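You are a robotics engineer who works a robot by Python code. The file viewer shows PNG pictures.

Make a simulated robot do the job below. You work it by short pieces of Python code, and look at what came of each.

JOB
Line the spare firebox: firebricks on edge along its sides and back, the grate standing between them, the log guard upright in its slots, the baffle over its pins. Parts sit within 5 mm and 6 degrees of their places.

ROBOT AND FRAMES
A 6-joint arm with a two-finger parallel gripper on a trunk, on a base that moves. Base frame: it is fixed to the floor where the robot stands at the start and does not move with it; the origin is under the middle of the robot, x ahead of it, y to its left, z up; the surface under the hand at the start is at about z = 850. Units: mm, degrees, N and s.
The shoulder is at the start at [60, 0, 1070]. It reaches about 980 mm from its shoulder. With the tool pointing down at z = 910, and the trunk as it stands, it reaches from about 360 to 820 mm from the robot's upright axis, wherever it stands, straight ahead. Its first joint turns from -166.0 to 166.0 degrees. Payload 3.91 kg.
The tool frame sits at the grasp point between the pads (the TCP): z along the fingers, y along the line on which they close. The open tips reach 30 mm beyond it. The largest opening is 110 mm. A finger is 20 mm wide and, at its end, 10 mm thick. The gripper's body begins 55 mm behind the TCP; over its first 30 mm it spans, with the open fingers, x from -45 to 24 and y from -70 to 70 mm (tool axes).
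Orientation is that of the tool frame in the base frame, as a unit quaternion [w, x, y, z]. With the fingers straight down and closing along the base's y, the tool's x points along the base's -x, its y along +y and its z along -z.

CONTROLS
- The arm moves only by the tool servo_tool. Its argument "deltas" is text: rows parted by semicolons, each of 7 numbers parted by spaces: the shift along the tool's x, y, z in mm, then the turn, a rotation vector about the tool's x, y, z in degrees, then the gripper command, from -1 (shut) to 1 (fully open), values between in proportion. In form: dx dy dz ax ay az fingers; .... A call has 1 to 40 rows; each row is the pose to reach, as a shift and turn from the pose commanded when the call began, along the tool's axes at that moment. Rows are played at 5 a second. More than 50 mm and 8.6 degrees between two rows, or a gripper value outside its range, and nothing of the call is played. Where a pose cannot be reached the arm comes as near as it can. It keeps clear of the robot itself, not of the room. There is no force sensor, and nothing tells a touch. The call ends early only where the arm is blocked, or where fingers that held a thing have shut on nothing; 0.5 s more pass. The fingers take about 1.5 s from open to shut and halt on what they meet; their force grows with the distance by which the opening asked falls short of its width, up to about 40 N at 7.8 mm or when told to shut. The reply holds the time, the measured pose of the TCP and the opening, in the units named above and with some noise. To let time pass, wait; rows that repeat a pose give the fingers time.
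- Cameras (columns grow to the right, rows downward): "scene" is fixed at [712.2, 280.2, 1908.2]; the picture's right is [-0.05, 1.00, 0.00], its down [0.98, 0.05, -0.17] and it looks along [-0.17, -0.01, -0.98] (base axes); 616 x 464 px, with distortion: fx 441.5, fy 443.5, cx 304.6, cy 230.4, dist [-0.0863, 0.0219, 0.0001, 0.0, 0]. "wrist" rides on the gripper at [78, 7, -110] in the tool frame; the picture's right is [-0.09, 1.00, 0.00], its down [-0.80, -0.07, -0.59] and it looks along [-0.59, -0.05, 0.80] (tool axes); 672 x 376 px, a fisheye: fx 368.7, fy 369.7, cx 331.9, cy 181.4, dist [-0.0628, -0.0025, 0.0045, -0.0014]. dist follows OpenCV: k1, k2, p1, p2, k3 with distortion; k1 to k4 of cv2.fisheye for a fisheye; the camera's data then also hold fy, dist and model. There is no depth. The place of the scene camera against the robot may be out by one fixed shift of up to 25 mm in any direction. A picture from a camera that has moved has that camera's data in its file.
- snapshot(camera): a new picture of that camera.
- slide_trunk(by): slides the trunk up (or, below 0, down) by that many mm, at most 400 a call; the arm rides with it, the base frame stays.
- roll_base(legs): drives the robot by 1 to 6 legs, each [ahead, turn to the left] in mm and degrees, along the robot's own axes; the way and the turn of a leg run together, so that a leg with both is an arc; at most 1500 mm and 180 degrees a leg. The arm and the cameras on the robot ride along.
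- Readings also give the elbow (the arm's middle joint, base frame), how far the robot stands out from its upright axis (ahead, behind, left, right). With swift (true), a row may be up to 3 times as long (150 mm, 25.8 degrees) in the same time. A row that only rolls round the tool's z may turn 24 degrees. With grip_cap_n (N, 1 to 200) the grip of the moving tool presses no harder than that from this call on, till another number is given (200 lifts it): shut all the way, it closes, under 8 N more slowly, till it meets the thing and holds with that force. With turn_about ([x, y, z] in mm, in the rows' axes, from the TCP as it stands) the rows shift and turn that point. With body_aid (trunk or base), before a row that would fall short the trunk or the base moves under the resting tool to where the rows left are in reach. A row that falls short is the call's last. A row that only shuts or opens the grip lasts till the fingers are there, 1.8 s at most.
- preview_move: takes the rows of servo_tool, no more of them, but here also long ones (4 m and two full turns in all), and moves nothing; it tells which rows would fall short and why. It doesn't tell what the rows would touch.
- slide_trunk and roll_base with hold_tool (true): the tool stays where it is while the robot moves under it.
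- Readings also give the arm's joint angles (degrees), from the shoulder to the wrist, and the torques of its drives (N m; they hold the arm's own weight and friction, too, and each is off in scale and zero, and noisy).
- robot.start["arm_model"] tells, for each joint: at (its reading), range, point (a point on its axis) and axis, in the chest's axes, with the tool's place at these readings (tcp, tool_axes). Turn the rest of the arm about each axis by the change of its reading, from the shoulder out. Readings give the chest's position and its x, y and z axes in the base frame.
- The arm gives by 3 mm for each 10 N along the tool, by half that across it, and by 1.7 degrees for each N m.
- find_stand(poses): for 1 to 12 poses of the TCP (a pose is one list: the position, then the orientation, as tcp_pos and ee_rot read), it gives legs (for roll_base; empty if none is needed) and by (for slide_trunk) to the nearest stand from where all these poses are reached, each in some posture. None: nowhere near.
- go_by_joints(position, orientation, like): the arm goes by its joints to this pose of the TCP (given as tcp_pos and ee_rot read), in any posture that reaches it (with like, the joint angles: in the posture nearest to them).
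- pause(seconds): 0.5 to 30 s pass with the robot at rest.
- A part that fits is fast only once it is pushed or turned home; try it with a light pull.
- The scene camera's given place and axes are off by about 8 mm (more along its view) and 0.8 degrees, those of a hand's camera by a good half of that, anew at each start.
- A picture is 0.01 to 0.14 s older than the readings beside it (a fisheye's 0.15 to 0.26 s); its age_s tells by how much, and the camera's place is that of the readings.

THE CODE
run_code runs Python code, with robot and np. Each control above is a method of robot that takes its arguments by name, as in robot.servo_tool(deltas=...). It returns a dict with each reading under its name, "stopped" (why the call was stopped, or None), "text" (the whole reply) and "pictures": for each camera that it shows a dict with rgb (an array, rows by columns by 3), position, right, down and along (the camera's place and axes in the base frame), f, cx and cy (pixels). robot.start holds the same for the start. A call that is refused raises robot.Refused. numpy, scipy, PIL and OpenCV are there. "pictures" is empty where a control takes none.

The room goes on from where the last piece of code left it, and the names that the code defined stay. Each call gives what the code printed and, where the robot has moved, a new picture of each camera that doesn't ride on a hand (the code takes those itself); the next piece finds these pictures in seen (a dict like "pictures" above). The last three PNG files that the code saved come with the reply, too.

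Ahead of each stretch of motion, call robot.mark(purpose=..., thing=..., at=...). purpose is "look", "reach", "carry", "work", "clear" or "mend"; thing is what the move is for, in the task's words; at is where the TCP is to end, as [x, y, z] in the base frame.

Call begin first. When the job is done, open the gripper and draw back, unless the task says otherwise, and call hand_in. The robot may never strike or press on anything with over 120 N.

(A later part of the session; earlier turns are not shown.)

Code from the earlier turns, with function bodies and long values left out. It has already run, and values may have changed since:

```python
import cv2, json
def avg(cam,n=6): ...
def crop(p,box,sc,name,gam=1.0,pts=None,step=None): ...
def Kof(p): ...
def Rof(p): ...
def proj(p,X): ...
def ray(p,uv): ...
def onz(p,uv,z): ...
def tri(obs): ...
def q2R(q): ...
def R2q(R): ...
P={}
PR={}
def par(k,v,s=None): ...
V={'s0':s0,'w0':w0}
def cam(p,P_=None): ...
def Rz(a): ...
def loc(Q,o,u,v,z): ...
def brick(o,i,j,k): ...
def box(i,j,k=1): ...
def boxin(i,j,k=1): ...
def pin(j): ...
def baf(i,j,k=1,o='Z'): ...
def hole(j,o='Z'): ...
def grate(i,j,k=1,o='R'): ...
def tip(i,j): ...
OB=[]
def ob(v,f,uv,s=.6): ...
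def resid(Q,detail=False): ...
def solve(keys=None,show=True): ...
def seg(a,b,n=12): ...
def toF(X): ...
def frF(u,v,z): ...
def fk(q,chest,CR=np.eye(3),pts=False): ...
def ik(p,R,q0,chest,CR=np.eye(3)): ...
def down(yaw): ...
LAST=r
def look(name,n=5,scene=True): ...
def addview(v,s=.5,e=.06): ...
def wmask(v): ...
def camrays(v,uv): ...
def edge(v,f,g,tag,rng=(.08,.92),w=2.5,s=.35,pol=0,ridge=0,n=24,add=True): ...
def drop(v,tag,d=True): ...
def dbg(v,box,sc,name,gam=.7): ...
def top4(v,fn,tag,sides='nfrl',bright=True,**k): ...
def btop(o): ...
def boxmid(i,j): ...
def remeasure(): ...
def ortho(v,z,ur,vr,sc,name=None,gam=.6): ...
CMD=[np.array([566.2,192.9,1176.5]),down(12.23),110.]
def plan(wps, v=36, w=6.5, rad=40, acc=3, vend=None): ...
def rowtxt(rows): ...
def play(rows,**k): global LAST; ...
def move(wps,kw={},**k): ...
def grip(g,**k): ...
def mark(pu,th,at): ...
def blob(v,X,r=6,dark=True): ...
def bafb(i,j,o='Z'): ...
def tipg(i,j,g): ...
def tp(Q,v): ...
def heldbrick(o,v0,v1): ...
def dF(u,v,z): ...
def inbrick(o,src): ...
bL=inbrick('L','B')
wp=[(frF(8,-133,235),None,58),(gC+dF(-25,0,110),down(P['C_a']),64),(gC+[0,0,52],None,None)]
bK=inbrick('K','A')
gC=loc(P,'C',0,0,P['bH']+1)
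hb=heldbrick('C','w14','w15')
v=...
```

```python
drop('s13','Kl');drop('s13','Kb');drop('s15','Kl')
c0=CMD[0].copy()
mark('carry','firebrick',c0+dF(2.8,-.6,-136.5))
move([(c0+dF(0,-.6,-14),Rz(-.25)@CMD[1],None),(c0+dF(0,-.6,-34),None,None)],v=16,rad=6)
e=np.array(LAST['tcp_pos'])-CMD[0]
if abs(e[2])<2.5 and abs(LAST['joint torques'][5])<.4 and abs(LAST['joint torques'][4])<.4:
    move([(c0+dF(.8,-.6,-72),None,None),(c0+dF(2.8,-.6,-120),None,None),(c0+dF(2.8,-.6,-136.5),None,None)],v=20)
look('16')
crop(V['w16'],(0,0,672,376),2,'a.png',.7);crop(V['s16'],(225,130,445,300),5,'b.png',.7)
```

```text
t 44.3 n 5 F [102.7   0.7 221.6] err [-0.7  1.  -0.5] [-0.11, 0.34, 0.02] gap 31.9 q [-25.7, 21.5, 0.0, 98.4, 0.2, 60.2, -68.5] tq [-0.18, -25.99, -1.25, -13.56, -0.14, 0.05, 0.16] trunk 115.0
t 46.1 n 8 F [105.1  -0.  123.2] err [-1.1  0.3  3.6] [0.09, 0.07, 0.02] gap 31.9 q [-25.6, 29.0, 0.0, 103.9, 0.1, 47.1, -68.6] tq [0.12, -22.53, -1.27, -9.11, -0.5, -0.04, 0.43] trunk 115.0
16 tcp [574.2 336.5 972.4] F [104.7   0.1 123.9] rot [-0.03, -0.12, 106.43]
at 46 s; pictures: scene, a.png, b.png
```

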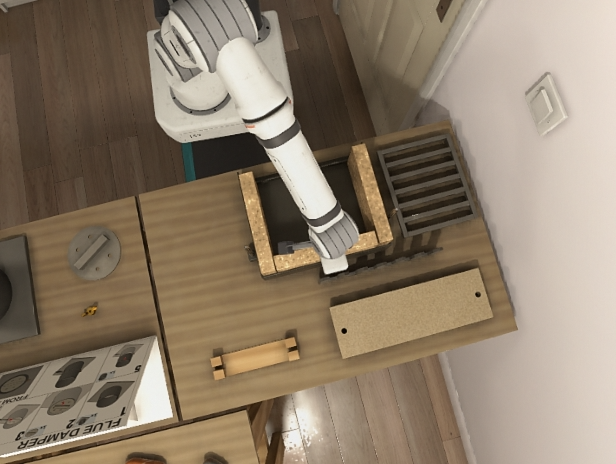

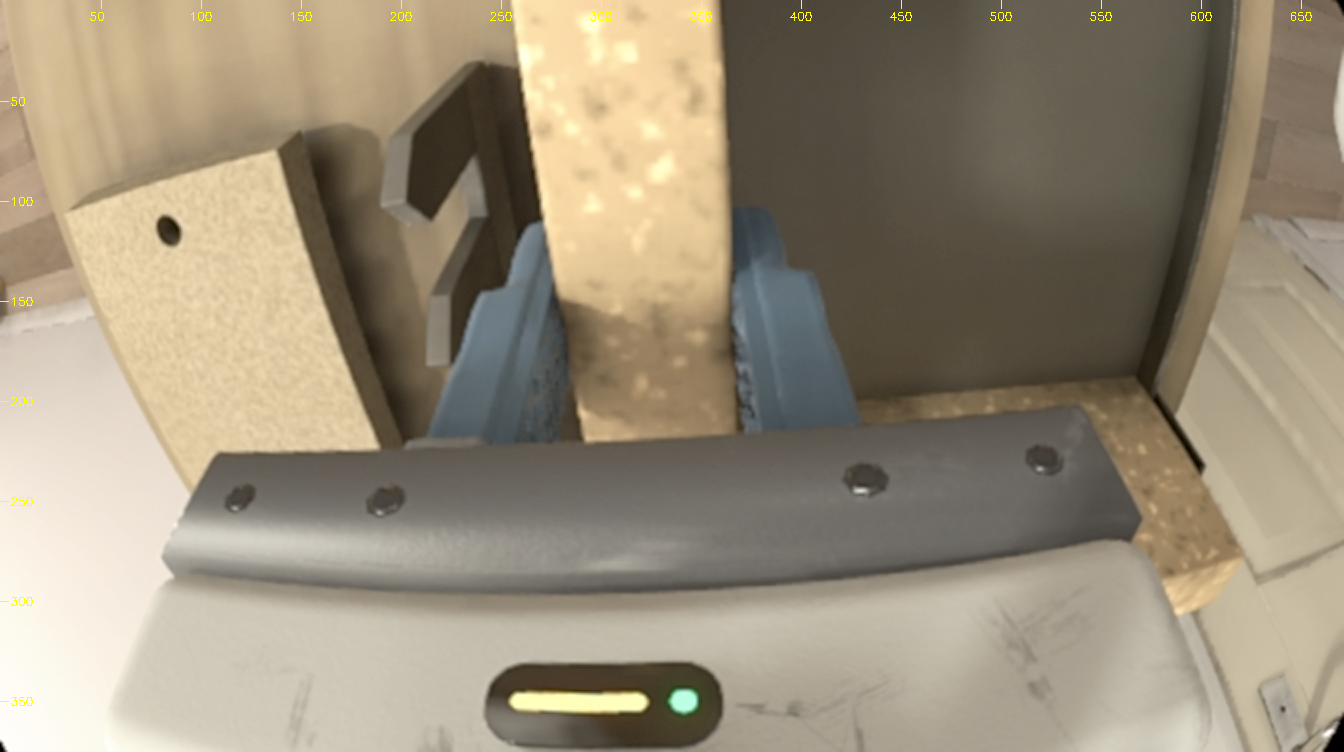

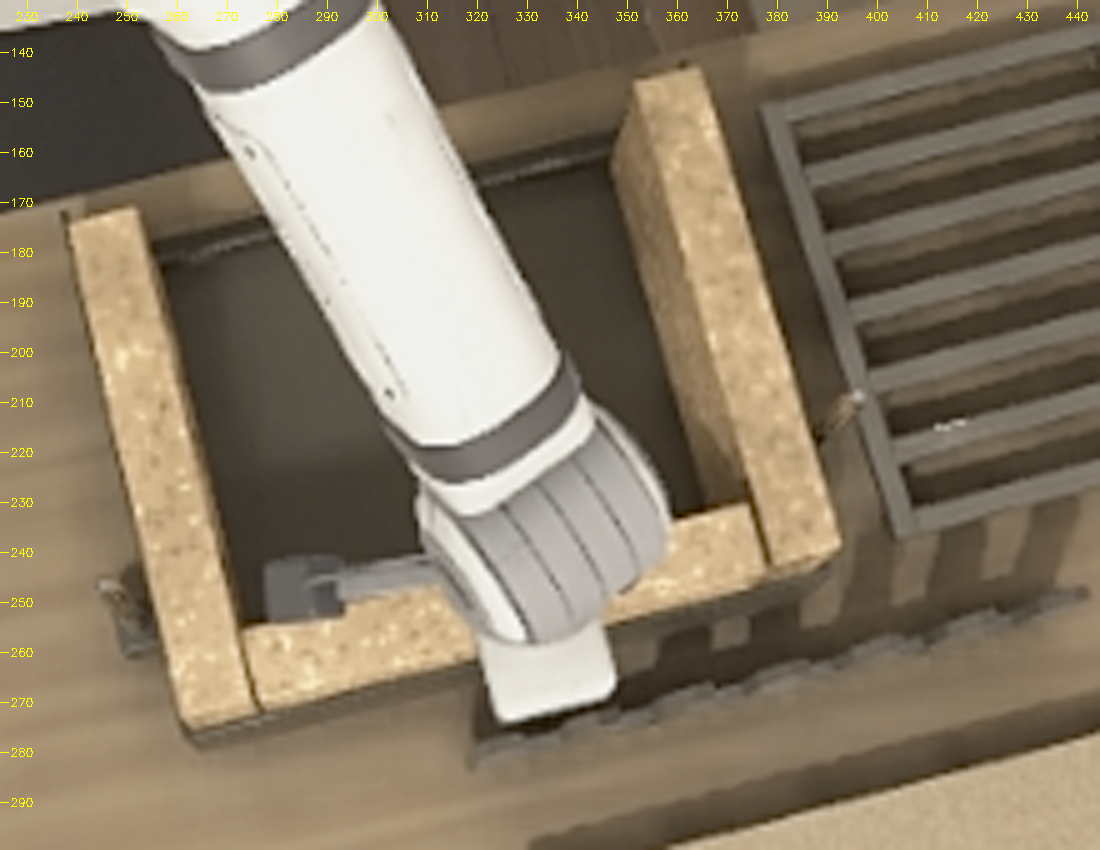

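```python
mark('clear','firebrick',frF(105,0,235))
grip(48)
gR=loc(P,'R',0,0,P['R_H']+13)
mark('reach','grate',gR)
move([(frF(105,0,190),None,48),(frF(90,40,240),None,44),(frF(0,288,240),down(P['R_a']+90),26),(gR+[0,0,85],None,None)],v=40,rad=[20,30,45])
look('17');addview('w17',.6,.08)
crop(V['w17'],(0,0,672,376),2,'a.png',.7,proj(cam('w17'),[grate(i,j)(P) for j in(-1,0,1) for i in(-1,0,1)]))
ortho('w6',P['R_H'],(-60,130),(180,410),5,'b.png',.8)
crop(V['s17'],(225,130,445,300),5,'c.png',.7)
```

```text
t 47.0 n 1 F [104.3   0.7 119.6] err [-1.9  1.  -0. ] [0.07, -0.09, 0.02] gap 48.1 q [-25.7, 29.4, 0.0, 104.0, 0.1, 46.7, -68.5] tq [-0.37, -19.01, -1.29, -6.71, -0.07, 0.02, 0.19] trunk 115.0
t 51.2 n 16 F [ -3.6 295.8 126.3] err [-0.5  0.8  1.4] [-0.09, -0.07, 0.29] gap 26.9 q [-56.4, 40.1, 0.0, 83.2, -0.1, 56.7, -38.9] tq [-0.15, -22.65, -1.25, -7.92, -0.05, 0.11, 0.15] trunk 115.0
17 tcp [386.1 590.4 975.4] F [ -3.4 297.1 126.9] rot [-0.16, 0.05, 107.53]
at 51 s; pictures: scene, a.png, b.png, c.png
```

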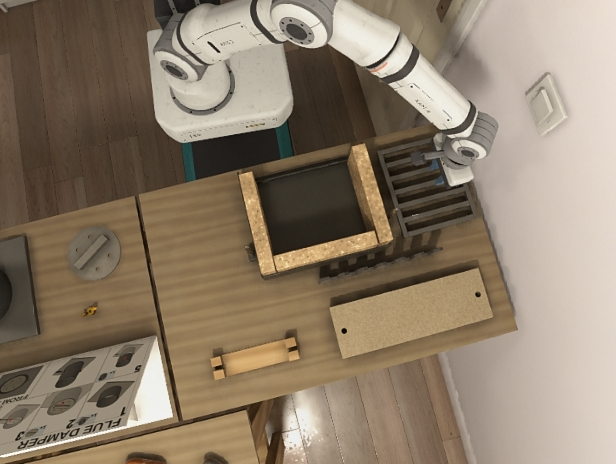

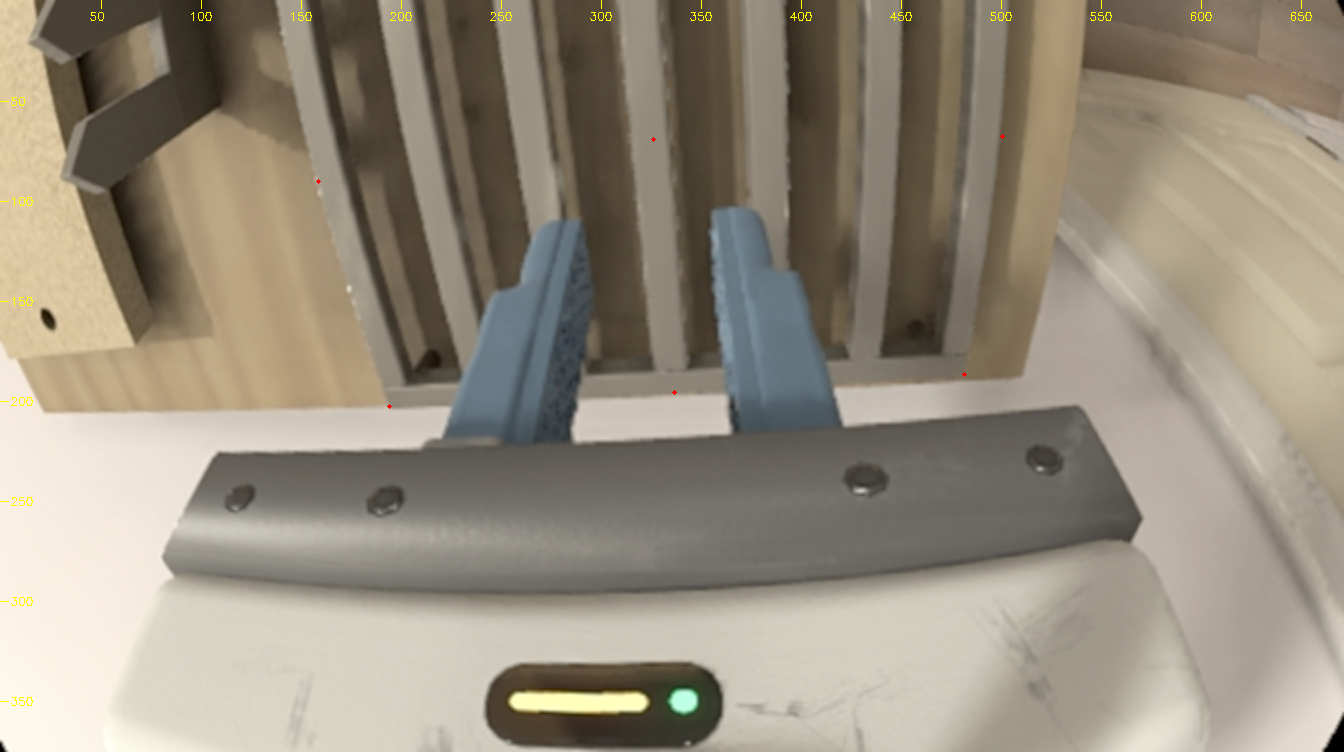

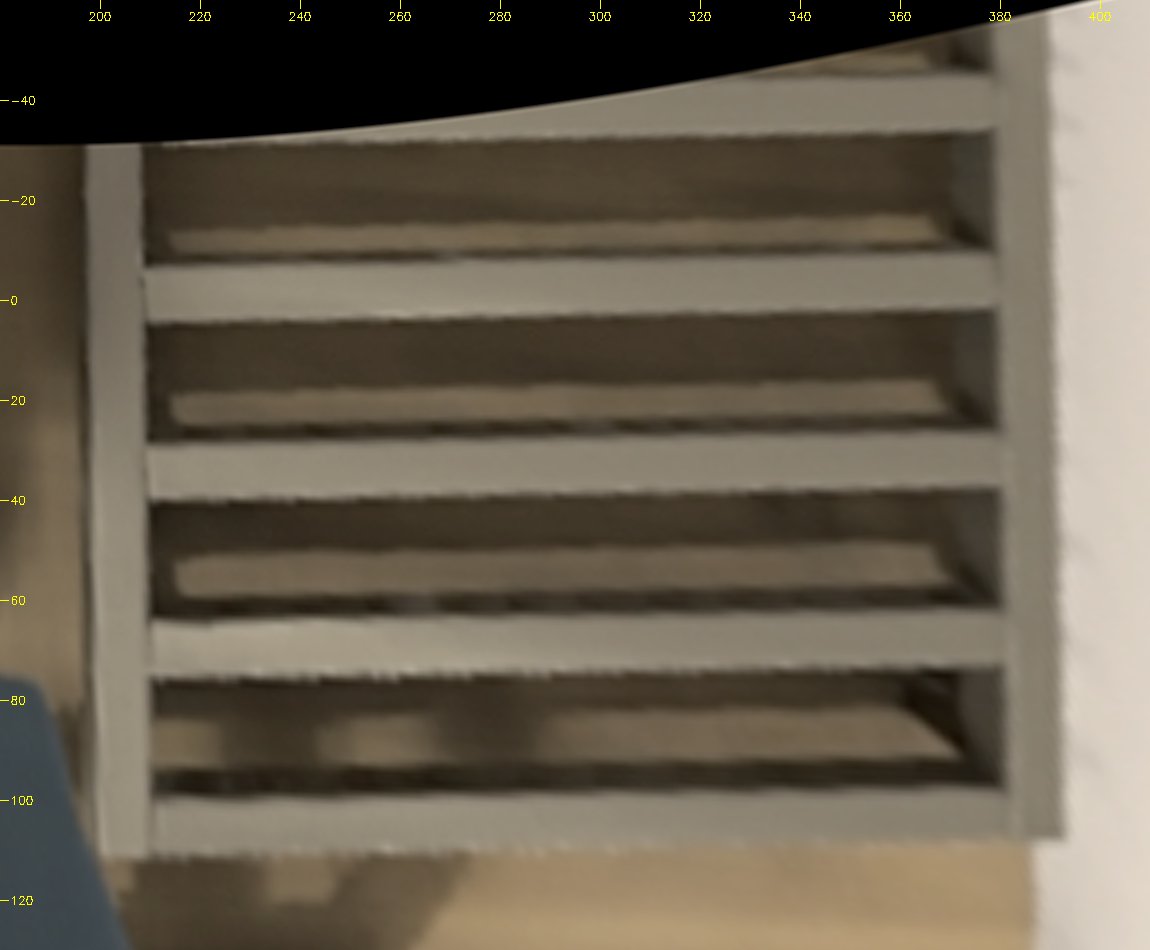

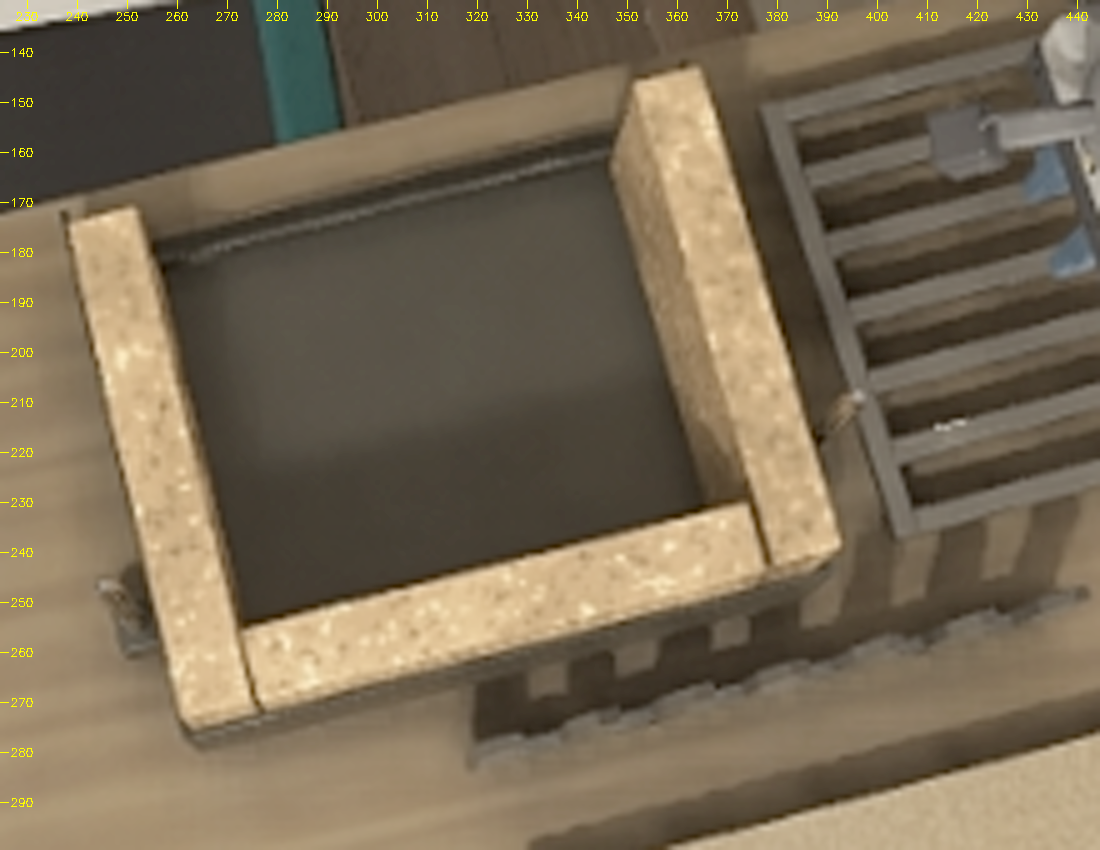

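```python
par('R_b',11,2)
def bar(k,o='R'): return lambda i,j:(lambda Q:loc(Q,o,k*(Q['R_D']-Q['R_b'])/6+i*Q['R_b']/2,j*Q['R_W']/2,Q['R_H']))
P['R_D']=223; X=frF(-2.5,295,0);P['R_x'],P['R_y']=X[:2]
def wmask(v):
    p=V[v]
    if 'mask' not in p:
        im=p['rgb'].astype(float); m=((im[...,2]>im[...,0]*1.15+2)).astype(np.uint8)
        m=cv2.morphologyEx(m,cv2.MORPH_OPEN,np.ones((3,3),np.uint8))
        if p['model']=='fisheye': cv2.fillPoly(m,[np.array([[100,224],[545,202],[575,260],[606,350],[606,376],[52,376],[52,350],[78,276]])],1)
        p['mask']=cv2.dilate(m,np.ones((9,9),np.uint8))
    return p['mask']
for k in(-2,0,2): top4('w17',bar(k),'bar%d'%k,'nf',rng=(.3,.9),w=4)
for v in('w5','w6'):
    for k in(0,2): top4(v,bar(k),'bar%d'%k,'nf',rng=(.1,.9),w=3)
    edge(v,grate(-1,1),grate(1,1),'Rl',rng=(.5,.95),w=3,pol=grate(0,2))
edge('w17',grate(-1,1),grate(1,1),'Rl',w=3,pol=grate(0,2),s=.6)
X=frF(105,0,0);par('N_x',X[0]);par('N_y',X[1]);par('N_a',106.5);bN=inbrick('N','C')
top4('s17',bN,'N','l',s=.3);top4('s17',bK,'K','nr',s=.3);top4('s17',bL,'L','nrl',s=.3)
ob('w17',hole(1),blob('w17',hole(1)(P),9),.7)
OB[:]=[o for o in OB if not(o[0]=='s0' and o[2][0] in(390.3,477.7))]
solve()
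for f in(bK,bL,bN,grate): print(toF([f(i,j)(P) for i in(-1,1) for j in(-1,1)])[:,:2].ravel())
dbg('w17',(100,0,560,230),3,'a.png')
# sill
for v,uv in(('w15',[(513,118),(525,30),(519.5,118),(530.5,30),(522.5,118),(533.5,30),(536,30)]),('w16',[(570,185),(602,30)])):
    for z in(P['F_f'],20,25): print(v,z,toF(onz(cam(v),uv,P['tz']+z))[:,0])
for z in(15,20,25): print(z,toF(onz(cam('s0'),[(252,182.8),(350,159.2)],P['tz']+z))[:,0])
crop(V['w16'],(540,0,650,260),5,'b.png',.45)
```

```text
cost 109.6 626
  big s0 [262.2 277.6] [-1.   0.1]
  line w5 hbl [-0.5 -0.9]
s_tx -1.9±2.1; s_rx 0.4±0.1; w_tx 2.1±0.1; w_rx -0.0±0.1; s_ty 4.7±1.7; s_ry 0.7±0.1; w_ty 3.8±0.4; w_ry 0.4±0.0; s_tz 14.1±1.1; s_rz 0.6±0.1; w_tz -0.4±0.6; w_rz -0.5±0.0; tz 848.4±0.8; A_x 701.4±0.4; A_y 1.5±0.4; A_a 17.4±0.1; A_L 228.0±0.5; B_x 672.1±0.4; B_y 116.4±0.3; B_a 14.9±0.1; B_L 228.3±0.4; C_x 867.9±0.5; C_y 249.7±0.5; C_a 107.2±0.1; C_L 228.7±0.6; bT 31.5±0.1; bH 112.7±0.3; F_x 474.0±0.7; F_y 306.8±0.4; F_a 16.5±0.1; F_D 252.8±1.3; F_W 306.4±0.5; F_H 83.8±0.3; F_t 3.6±0.1; F_f 9.5±0.4; pin_u 62.1±0.8; pin_v 165.7±0.3; pin_H 157.2±0.9; Z_x 702.2±0.5; Z_y 547.1±0.6; Z_a 16.4±0.1; Z_D 120.3±0.3; Z_W 371.7±0.6; Z_H 32.9±0.5; Z_hu 0.2±0.3; R_x 387.4±0.5; R_y 589.5±0.8; R_a 17.4±0.1; R_D 227.3±1.0; R_W 195.2±0.8; R_H 26.0±1.2; fw 9.2±0.2; fz 30.0±0.5; Z_T 19.6±0.2; L_x 440.8±0.5; L_y 435.9±0.4; L_a 16.5±0.1; K_x 517.8±0.5; K_y 181.0±0.4; K_a 15.8±0.3; R_b 11.2±0.1; N_x 575.1±84.5; N_y 336.6±287.8; N_a 106.4±0.4
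[-107.9 -147.5 -107.5 -116.   120.1 -150.1  120.5 -118.6]
[-109.3  117.4 -109.4  149.   118.9  117.6  118.9  149.1]
[ 121.  -114.4   89.4 -114.4  121.4  114.2   89.8  114.3]
[-115.   196.3 -118.   391.5  112.3  199.8  109.2  395. ]
w15 9.501360814304544 [-110.4 -111.8 -119.9 -119.3 -124.4 -123.5 -127. ]
w15 20 [-104.4 -105.8 -113.7 -113.1 -118.  -117.1 -120.5]
w15 25 [-101.6 -102.9 -110.7 -110.1 -115.  -114.1 -117.4]
w16 9.501360814304544 [-114.4 -110.7]
w16 20 [-104.7 -101.2]
w16 25 [-100.1  -96.6]
15 [-114.2 -113.6]
20 [-112.6 -112.1]
25 [-111.  -110.5]
at 51 s; pictures: a.png, b.png
```

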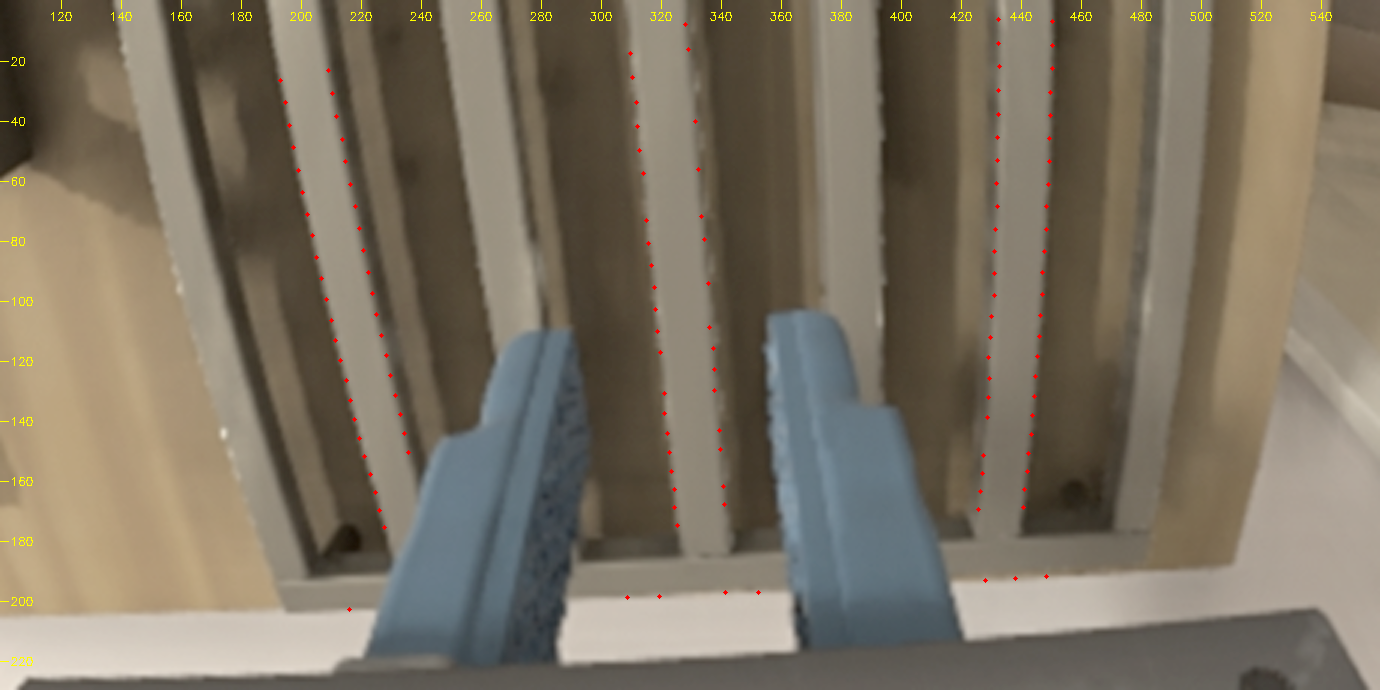

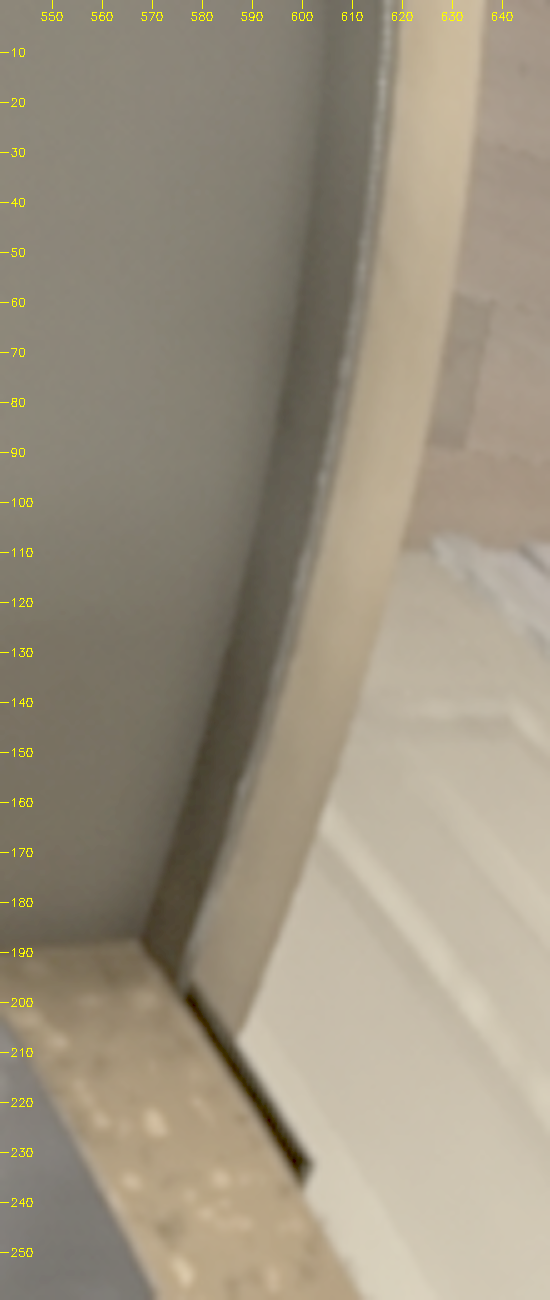

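```python
PR['N_x']=(P['N_x'],2);PR['N_y']=(P['N_y'],2)
gR=loc(P,'R',0,0,P['R_H']+11.5)+dF(.3,-.9,0)
mark('reach','grate',gR)
move([(gR,down(P['R_a']+90-.2),24)],v=28)
grip(0)
look('18');addview('w18',.6,.08)
assert 8<LAST['finger_gap']<14
mark('carry','grate',frF(-10.4,0,47))
move([(gR+dF(0,-2,195),None,None),(frF(-13,0,228),down(P['F_a']-.2),None),(frF(-13,0,178),None,None)],v=30,w=7,rad=[28,22])
look('19');addview('w19',.6,.08)
def heldgen(fn,v0,v1,cfn):
    def mk(*a):
        def f(Q):
            p0,R0=tp(Q,v0);p1,R1=tp(Q,v1); c=R0.T@(fn(*a)(Q)-p0); c[1]-=(R0.T@(cfn(Q)-p0))[1]
            return p1+R1@c
        return f
    return mk
hg=heldgen(grate,'w18','w19',grate(0,0))
crop(V['w18'],(0,0,672,376),2,'a.png',.6)
crop(V['w19'],(0,0,672,376),2,'b.png',.7,proj(cam('w19'),[hg(i,j)(P) for j in(-1,0,1) for i in(-1,0,1)]))
crop(V['s19'],(225,130,445,300),5,'c.png',.7,proj(cam('s19'),[hg(i,j)(P) for j in(-1,1) for i in(-1,1)]))
print(toF([hg(i,j)(P) for j in(-1,1) for i in(-1,1)]))
```

```text
t 52.7 n 6 F [ -4.9 296.5  37.5] err [-2.4  1.7 -0. ] [-0.25, -0.05, 0.4] gap 24.0 q [-56.4, 47.2, 0.0, 85.5, -0.1, 47.5, -38.9] tq [-0.19, -24.84, -1.25, -7.18, -0.07, -0.07, 0.16] trunk 115.0
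t 53.5 n 1 F [ -5.  296.7  37.5] err [-2.4  2.  -0. ] [-0.16, 0.02, 0.08] gap 11.6 q [-56.4, 47.2, 0.0, 85.4, -0.1, 47.5, -38.6] tq [0.0, -24.41, -1.32, -7.11, -0.13, -0.08, 0.23] trunk 115.0
18 tcp [387.3 589.8 886.4] F [ -2.9 296.   38. ] rot [-0.11, 0.17, 107.16]
t 59.4 n 24 F [-15.4   1.3 180.1] err [-2.4  1.3  2.1] [0.1, -0.13, 0.41] gap 11.6 q [-31.7, 11.3, 0.0, 121.1, 0.0, 47.5, 27.2] tq [-0.06, -20.71, -1.3, -11.92, -0.04, -0.07, 0.16] trunk 115.0
19 tcp [ 460.6  304.1 1028. ] F [-13.6   1.2 179.6] rot [-0.01, -0.06, 16.55]
[[-112.   114.3  167.4]
 [-110.9 -113.   167.1]
 [  83.2  115.3  168.2]
 [  84.3 -112.   167.8]]
at 59 s; pictures: scene, a.png, b.png, c.png
```

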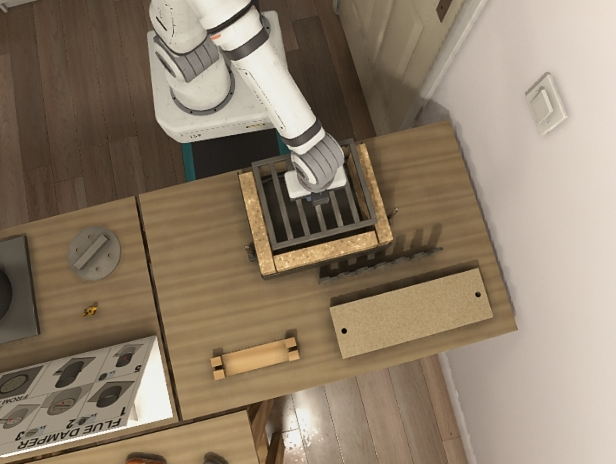

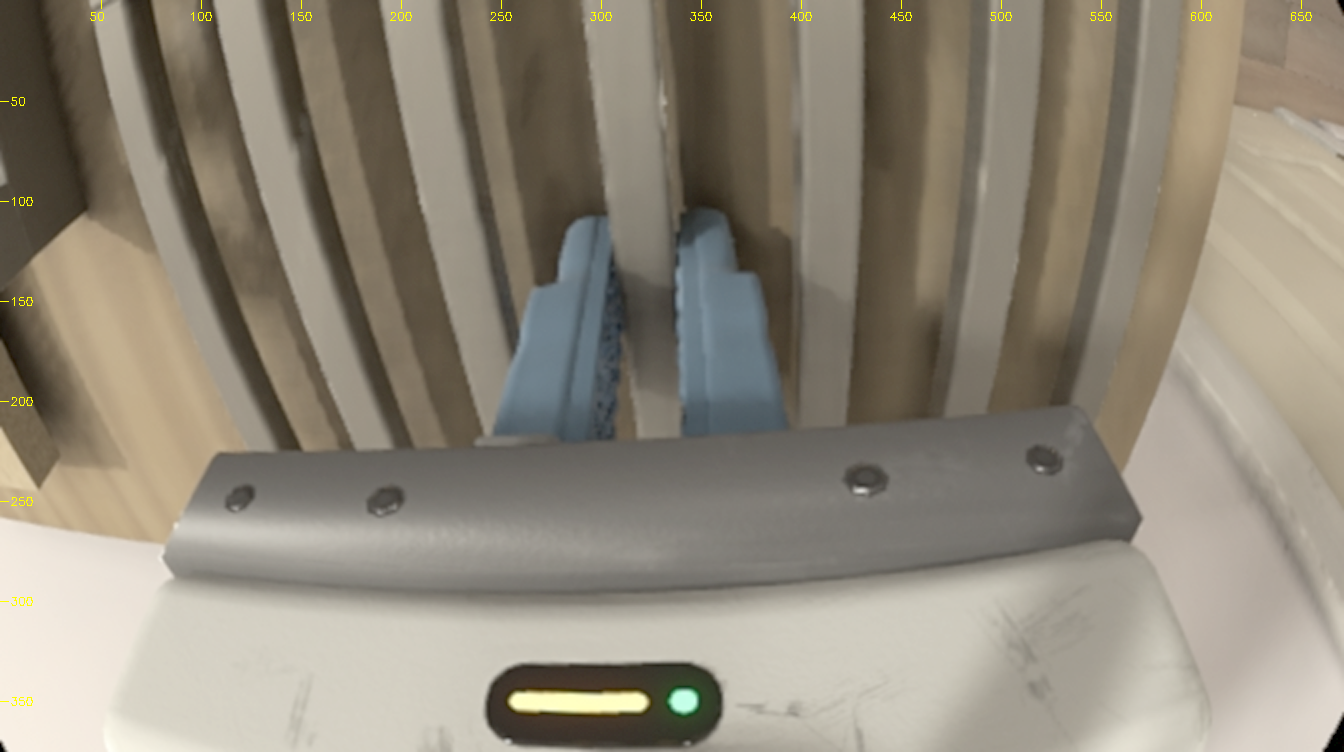

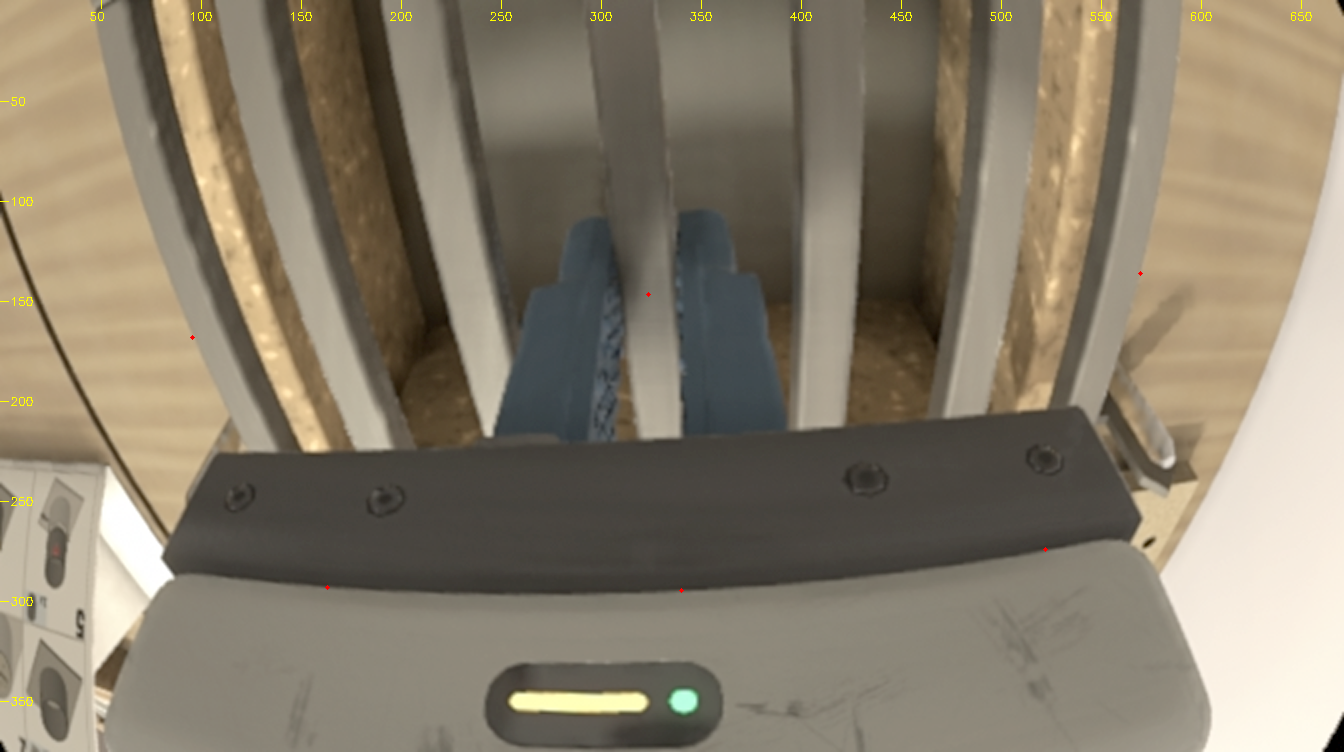

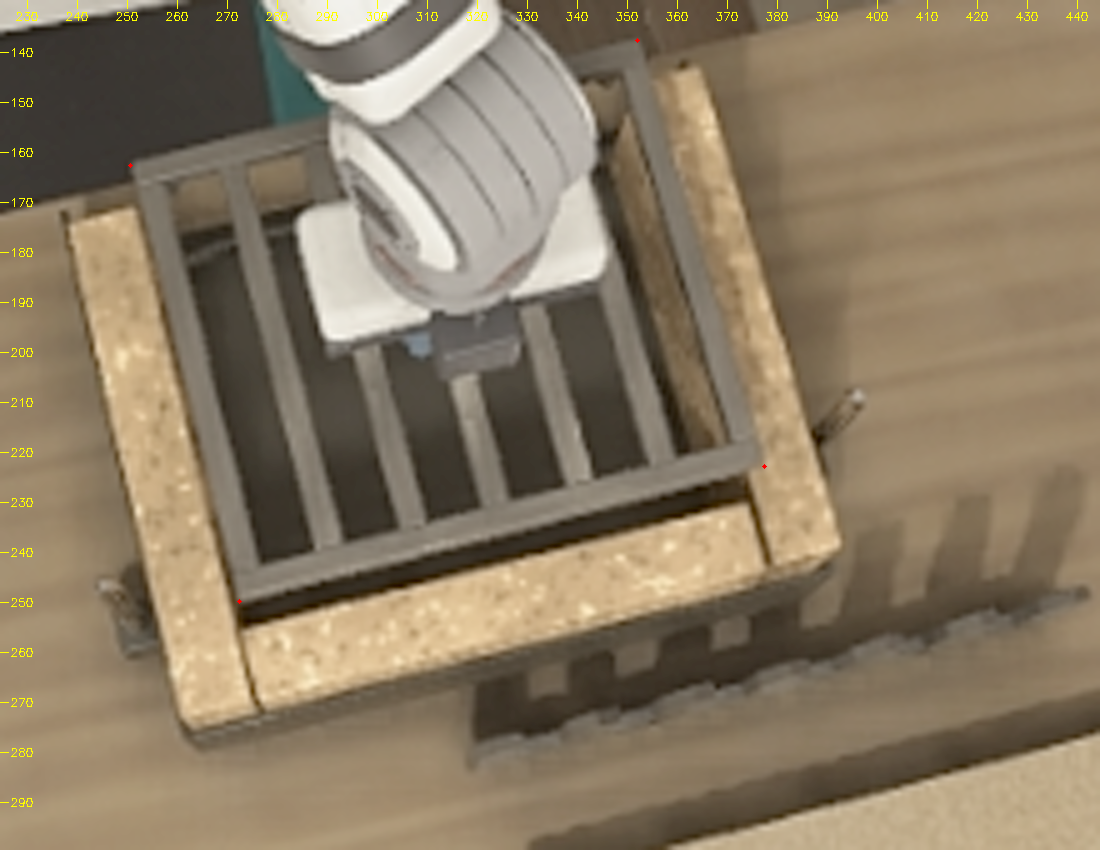

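```python
c0=CMD[0].copy()
mark('carry','grate',c0+dF(3.7,-.8,-135))
move([(c0+dF(1,-.8,-25),Rz(-.2)@CMD[1],None),(c0+dF(1.2,-.8,-52),None,None)],v=20,rad=6)
e=np.array(LAST['tcp_pos'])-CMD[0]
if abs(e[2]-1.5)<2.5 and abs(LAST['joint torques'][5])<.35 and abs(LAST['joint torques'][4])<.35:
    move([(c0+dF(3.7,-.8,-110),None,None),(c0+dF(3.9,-.8,-134.5),None,None)],v=18)
look('20')
crop(V['w20'],(0,0,672,376),2,'a.png',.7);crop(V['s20'],(225,130,445,300),5,'b.png',.7)
```

```text
t 61.1 n 6 F [-12.3  -0.2 125.2] err [-0.5  0.6 -0.8] [0.16, 0.32, 0.03] gap 11.6 q [-31.3, 16.8, 0.0, 123.8, 0.5, 39.5, 27.0] tq [-0.35, -22.43, -1.3, -11.3, -0.01, 0.01, 0.18] trunk 115.0
t 63.1 n 8 F [-10.1  -0.8  47.4] err [-1.   0.   3.9] [0.16, 0.32, 0.14] gap 11.6 q [-31.1, 26.5, 0.0, 125.6, 0.4, 28.0, 26.8] tq [-1.43, -19.48, -1.16, -6.93, 0.2, 0.24, 0.14] trunk 115.0
20 tcp [464.5 302.2 896. ] F [-10.4  -1.7  47.6] rot [-0.0, 0.23, 16.11]
at 63 s; pictures: scene, a.png, b.png
```

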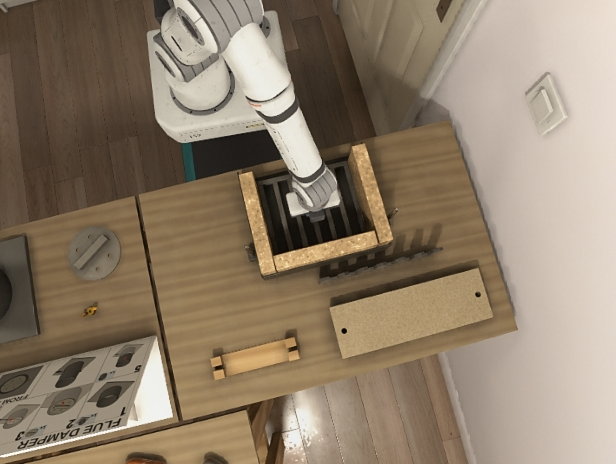

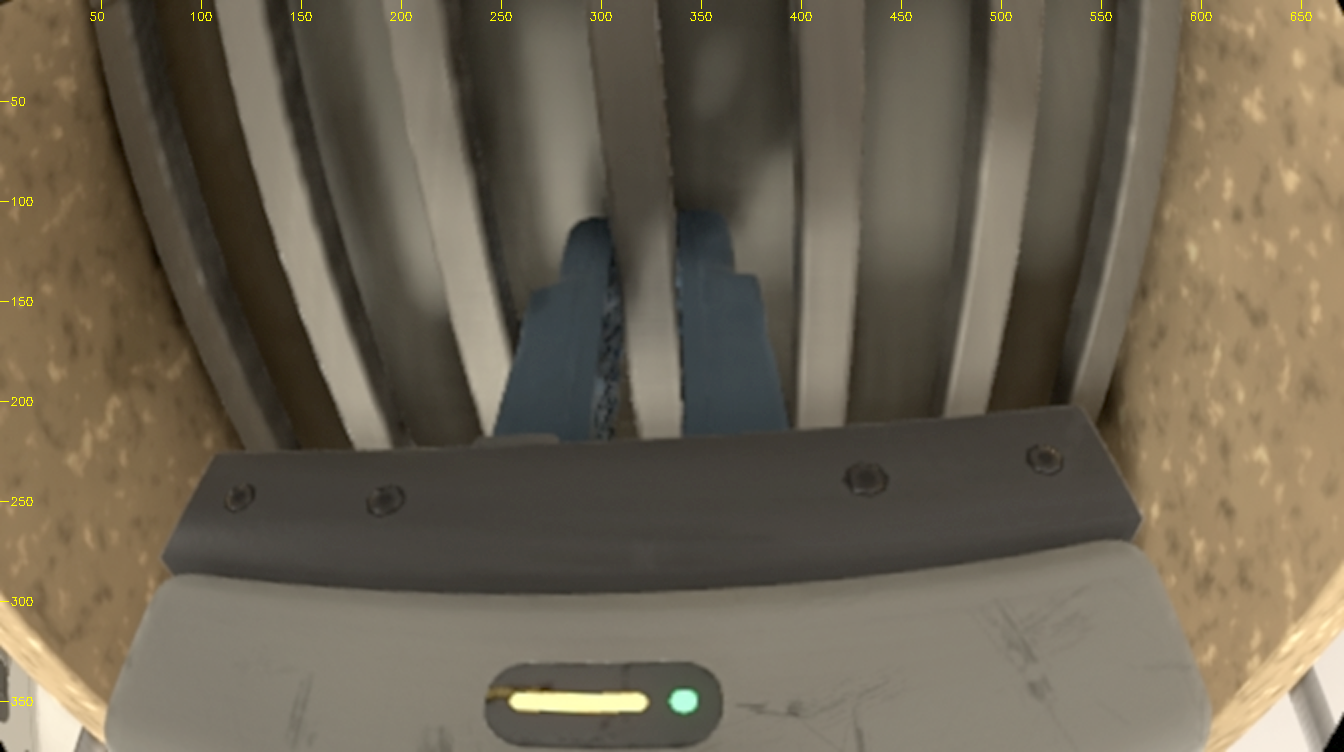

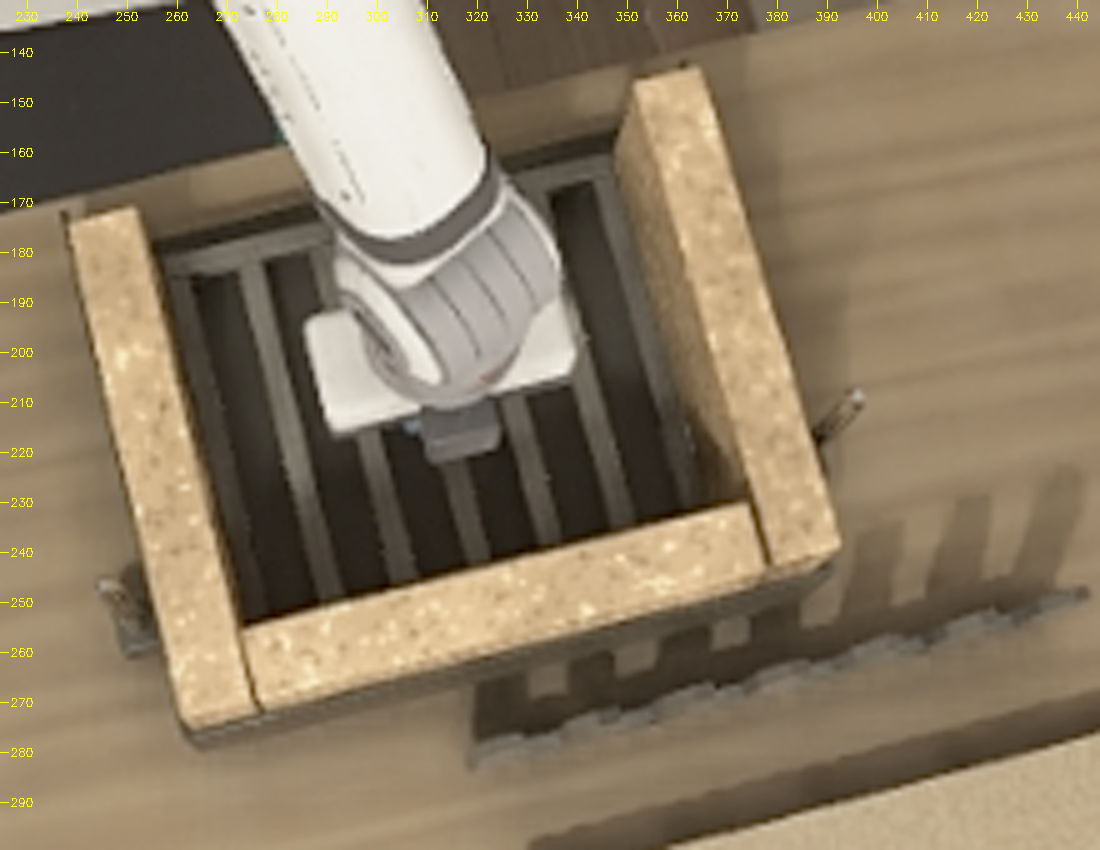

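```python
X=frF(166,118,0);par('G_x',X[0]);par('G_y',X[1]);par('G_a',17);par('G_T',7,2);par('G_W',295);par('G_H',95);par('G_p',45);par('G_h',82)
def gtip(n,i,o='G'): return lambda Q:loc(Q,o,i*Q['G_T']/2,(n-4)*Q['G_p'],Q['G_H'])
def gend(i,j,k,o='G'): return lambda Q:loc(Q,o,i*Q['G_T']/2,j*Q['G_W']/2,k*Q['G_h'])
addview('w16',.6,.08)
v='w16';top4(v,baf,'Z','nf',w=4,rng=(.02,.35));top4(v,baf,'Z','r',w=4);ob(v,hole(-1),blob(v,hole(-1)(P),12),.5);edge(v,bL(-1,-1,0),bL(1,-1,0),'Lb',pol=bL(0,1),rng=(.03,.6),w=4);edge(v,bL(-1,-1,0),bL(-1,-1,1),'Lv',pol=bL(0,-1),rng=(.05,.6),w=4)
for v,n,a,b in[('w0',1,(535,138.5),(537.3,143.5)),('w0',2,(563.2,128.5),(565,134)),('w0',3,(589,120.5),(590.5,125.5)),('w2',1,(625,112),(623.5,120.3)),('w2',2,(655.7,113.2),(654,120.3)),('w1',2,(486.5,102.5),(488,108.8)),('w1',3,(521,100),(522.5,106)),('w1',4,(552.3,98.5),(553.5,104.5)),('w16',1,(202,101),(190.5,103.5)),('w17',7,(36,86),(30.5,88.5))]:
    ob(v,gtip(n,-1),a,.9);ob(v,gtip(n,1),b,.9)
ob('w17',gend(-1,1,0),(111,53),1.2);ob('w18',gend(-1,1,0),(43.5,105.5),1.2);ob('w2',gend(-1,-1,1),(605.5,103.5),1);ob('w2',gend(1,-1,1),(604.5,110.5),1)
solve(show=False)
print({k:round(P[k],1) for k in P if k[0]=='G'},toF([gend(0,j,0)(P) for j in(-1,0,1)]))
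gp=lambda:[gtip(n,i)(P) for n in range(1,8) for i in(-1,1)]+[gend(i,j,k)(P) for i in(-1,1) for j in(-1,1) for k in(0,.5,1)]
crop(V['w16'],(160,10,300,200),5,'a.png',.6,proj(cam('w16'),gp()));crop(V['w1'],(410,55,640,130),6,'b.png',.6,proj(cam('w1'),gp()));crop(V['w17'],(0,0,180,210),5,'c.png',.6,proj(cam('w17'),gp()))
```

```text
cost 126.7 712
  big s0 [262.2 277.6] [-1.   0.1]
  big w0 [535.  138.5] [ 1.7 -0.1]
  big w1 [486.5 102.5] [1.9 0.9]
  line w5 hbl [-0.5 -0.9]
{'G_x': np.float64(596.8), 'G_y': np.float64(466.6), 'G_a': np.float64(16.5), 'G_T': np.float64(6.6), 'G_W': np.float64(294.7), 'G_H': np.float64(90.1), 'G_p': np.float64(45.1), 'G_h': np.float64(76.2)} [[163.3 -28.8   0. ]
 [163.3 118.5   0. ]
 [163.2 265.9   0. ]]
at 63 s; pictures: a.png, b.png, c.png
```

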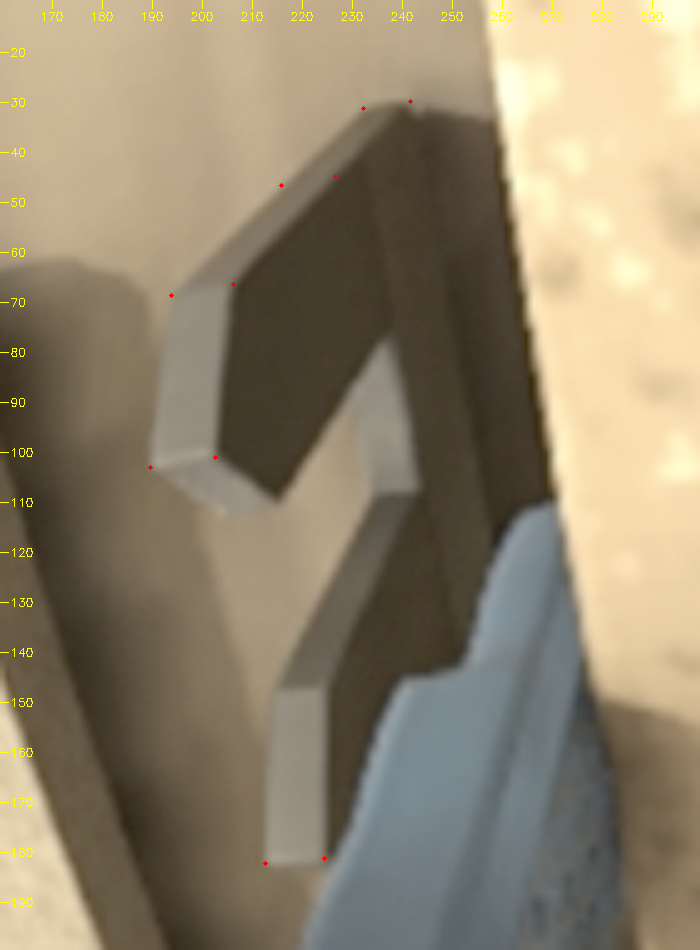

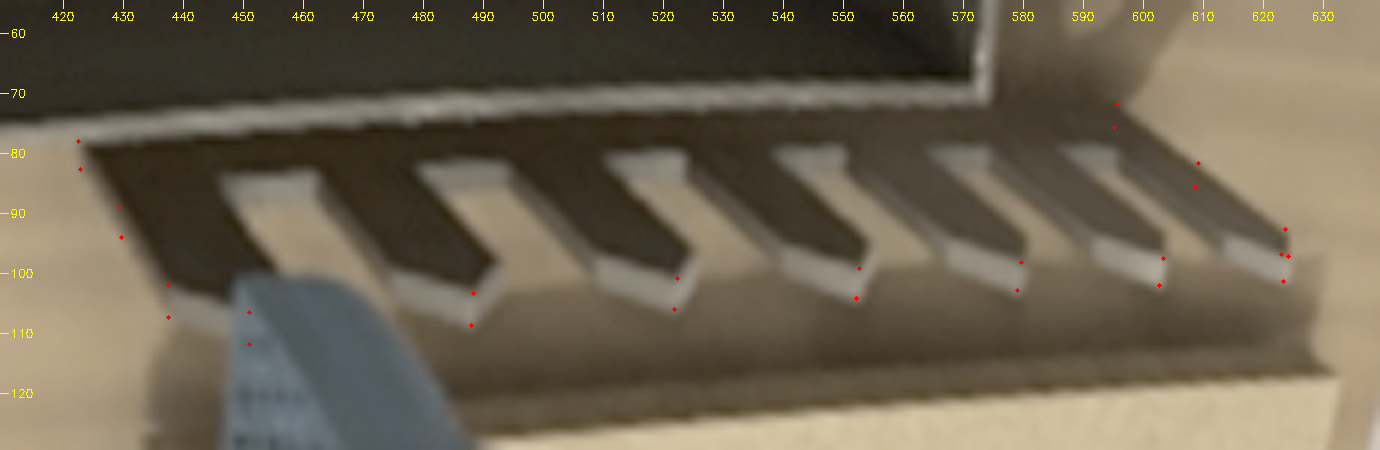

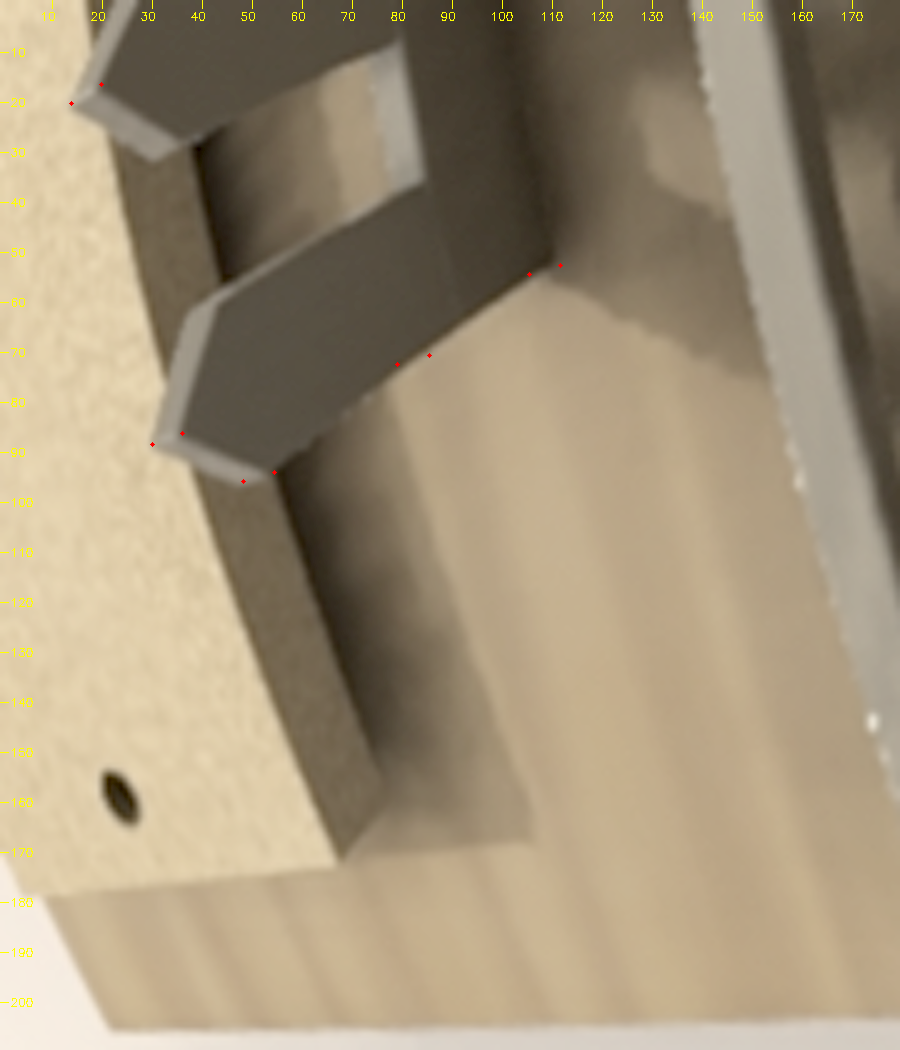

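```python
mark('clear','grate',frF(-10,0,220))
grip(24)
gG=loc(P,'G',0,0,81)
mark('reach','log guard',gG)
move([(frF(-9.5,-.8,110),None,24),(frF(-5,0,225),down(P['F_a']+15),26),(gG+[0,0,150],down(P['G_a']+90-.2),26),(gG+[0,0,62],None,None)],v=40,w=8,rad=[20,45,40])
look('21');addview('w21',.6,.08)
crop(V['w21'],(0,0,672,376),2,'a.png',.7,proj(cam('w21'),gp()))
crop(V['s21'],(225,130,445,300),5,'b.png',.6)
```

```text
t 64.0 n 1 F [-10.5  -0.5  43.5] err [-1.5  0.2  0.4] [0.16, 0.32, 0.14] gap 23.9 q [-31.2, 27.0, 0.0, 125.7, 0.4, 27.5, 26.8] tq [-0.15, -16.52, -1.32, -4.66, -0.05, 0.01, 0.18] trunk 115.0
t 68.2 n 19 F [160.1 120.9 145. ] err [-3.2  2.4  2. ] [0.21, 0.3, 0.38] gap 23.9 q [-34.0, 40.1, 0.0, 80.0, 0.4, 60.1, -60.7] tq [-0.38, -23.57, -1.28, -7.69, -0.09, -0.07, 0.22] trunk 115.0
21 tcp [594.4 466.8 994.5] F [161.  119.4 145.8] rot [0.2, -0.25, 106.6]
at 68 s; pictures: scene, a.png, b.png
```

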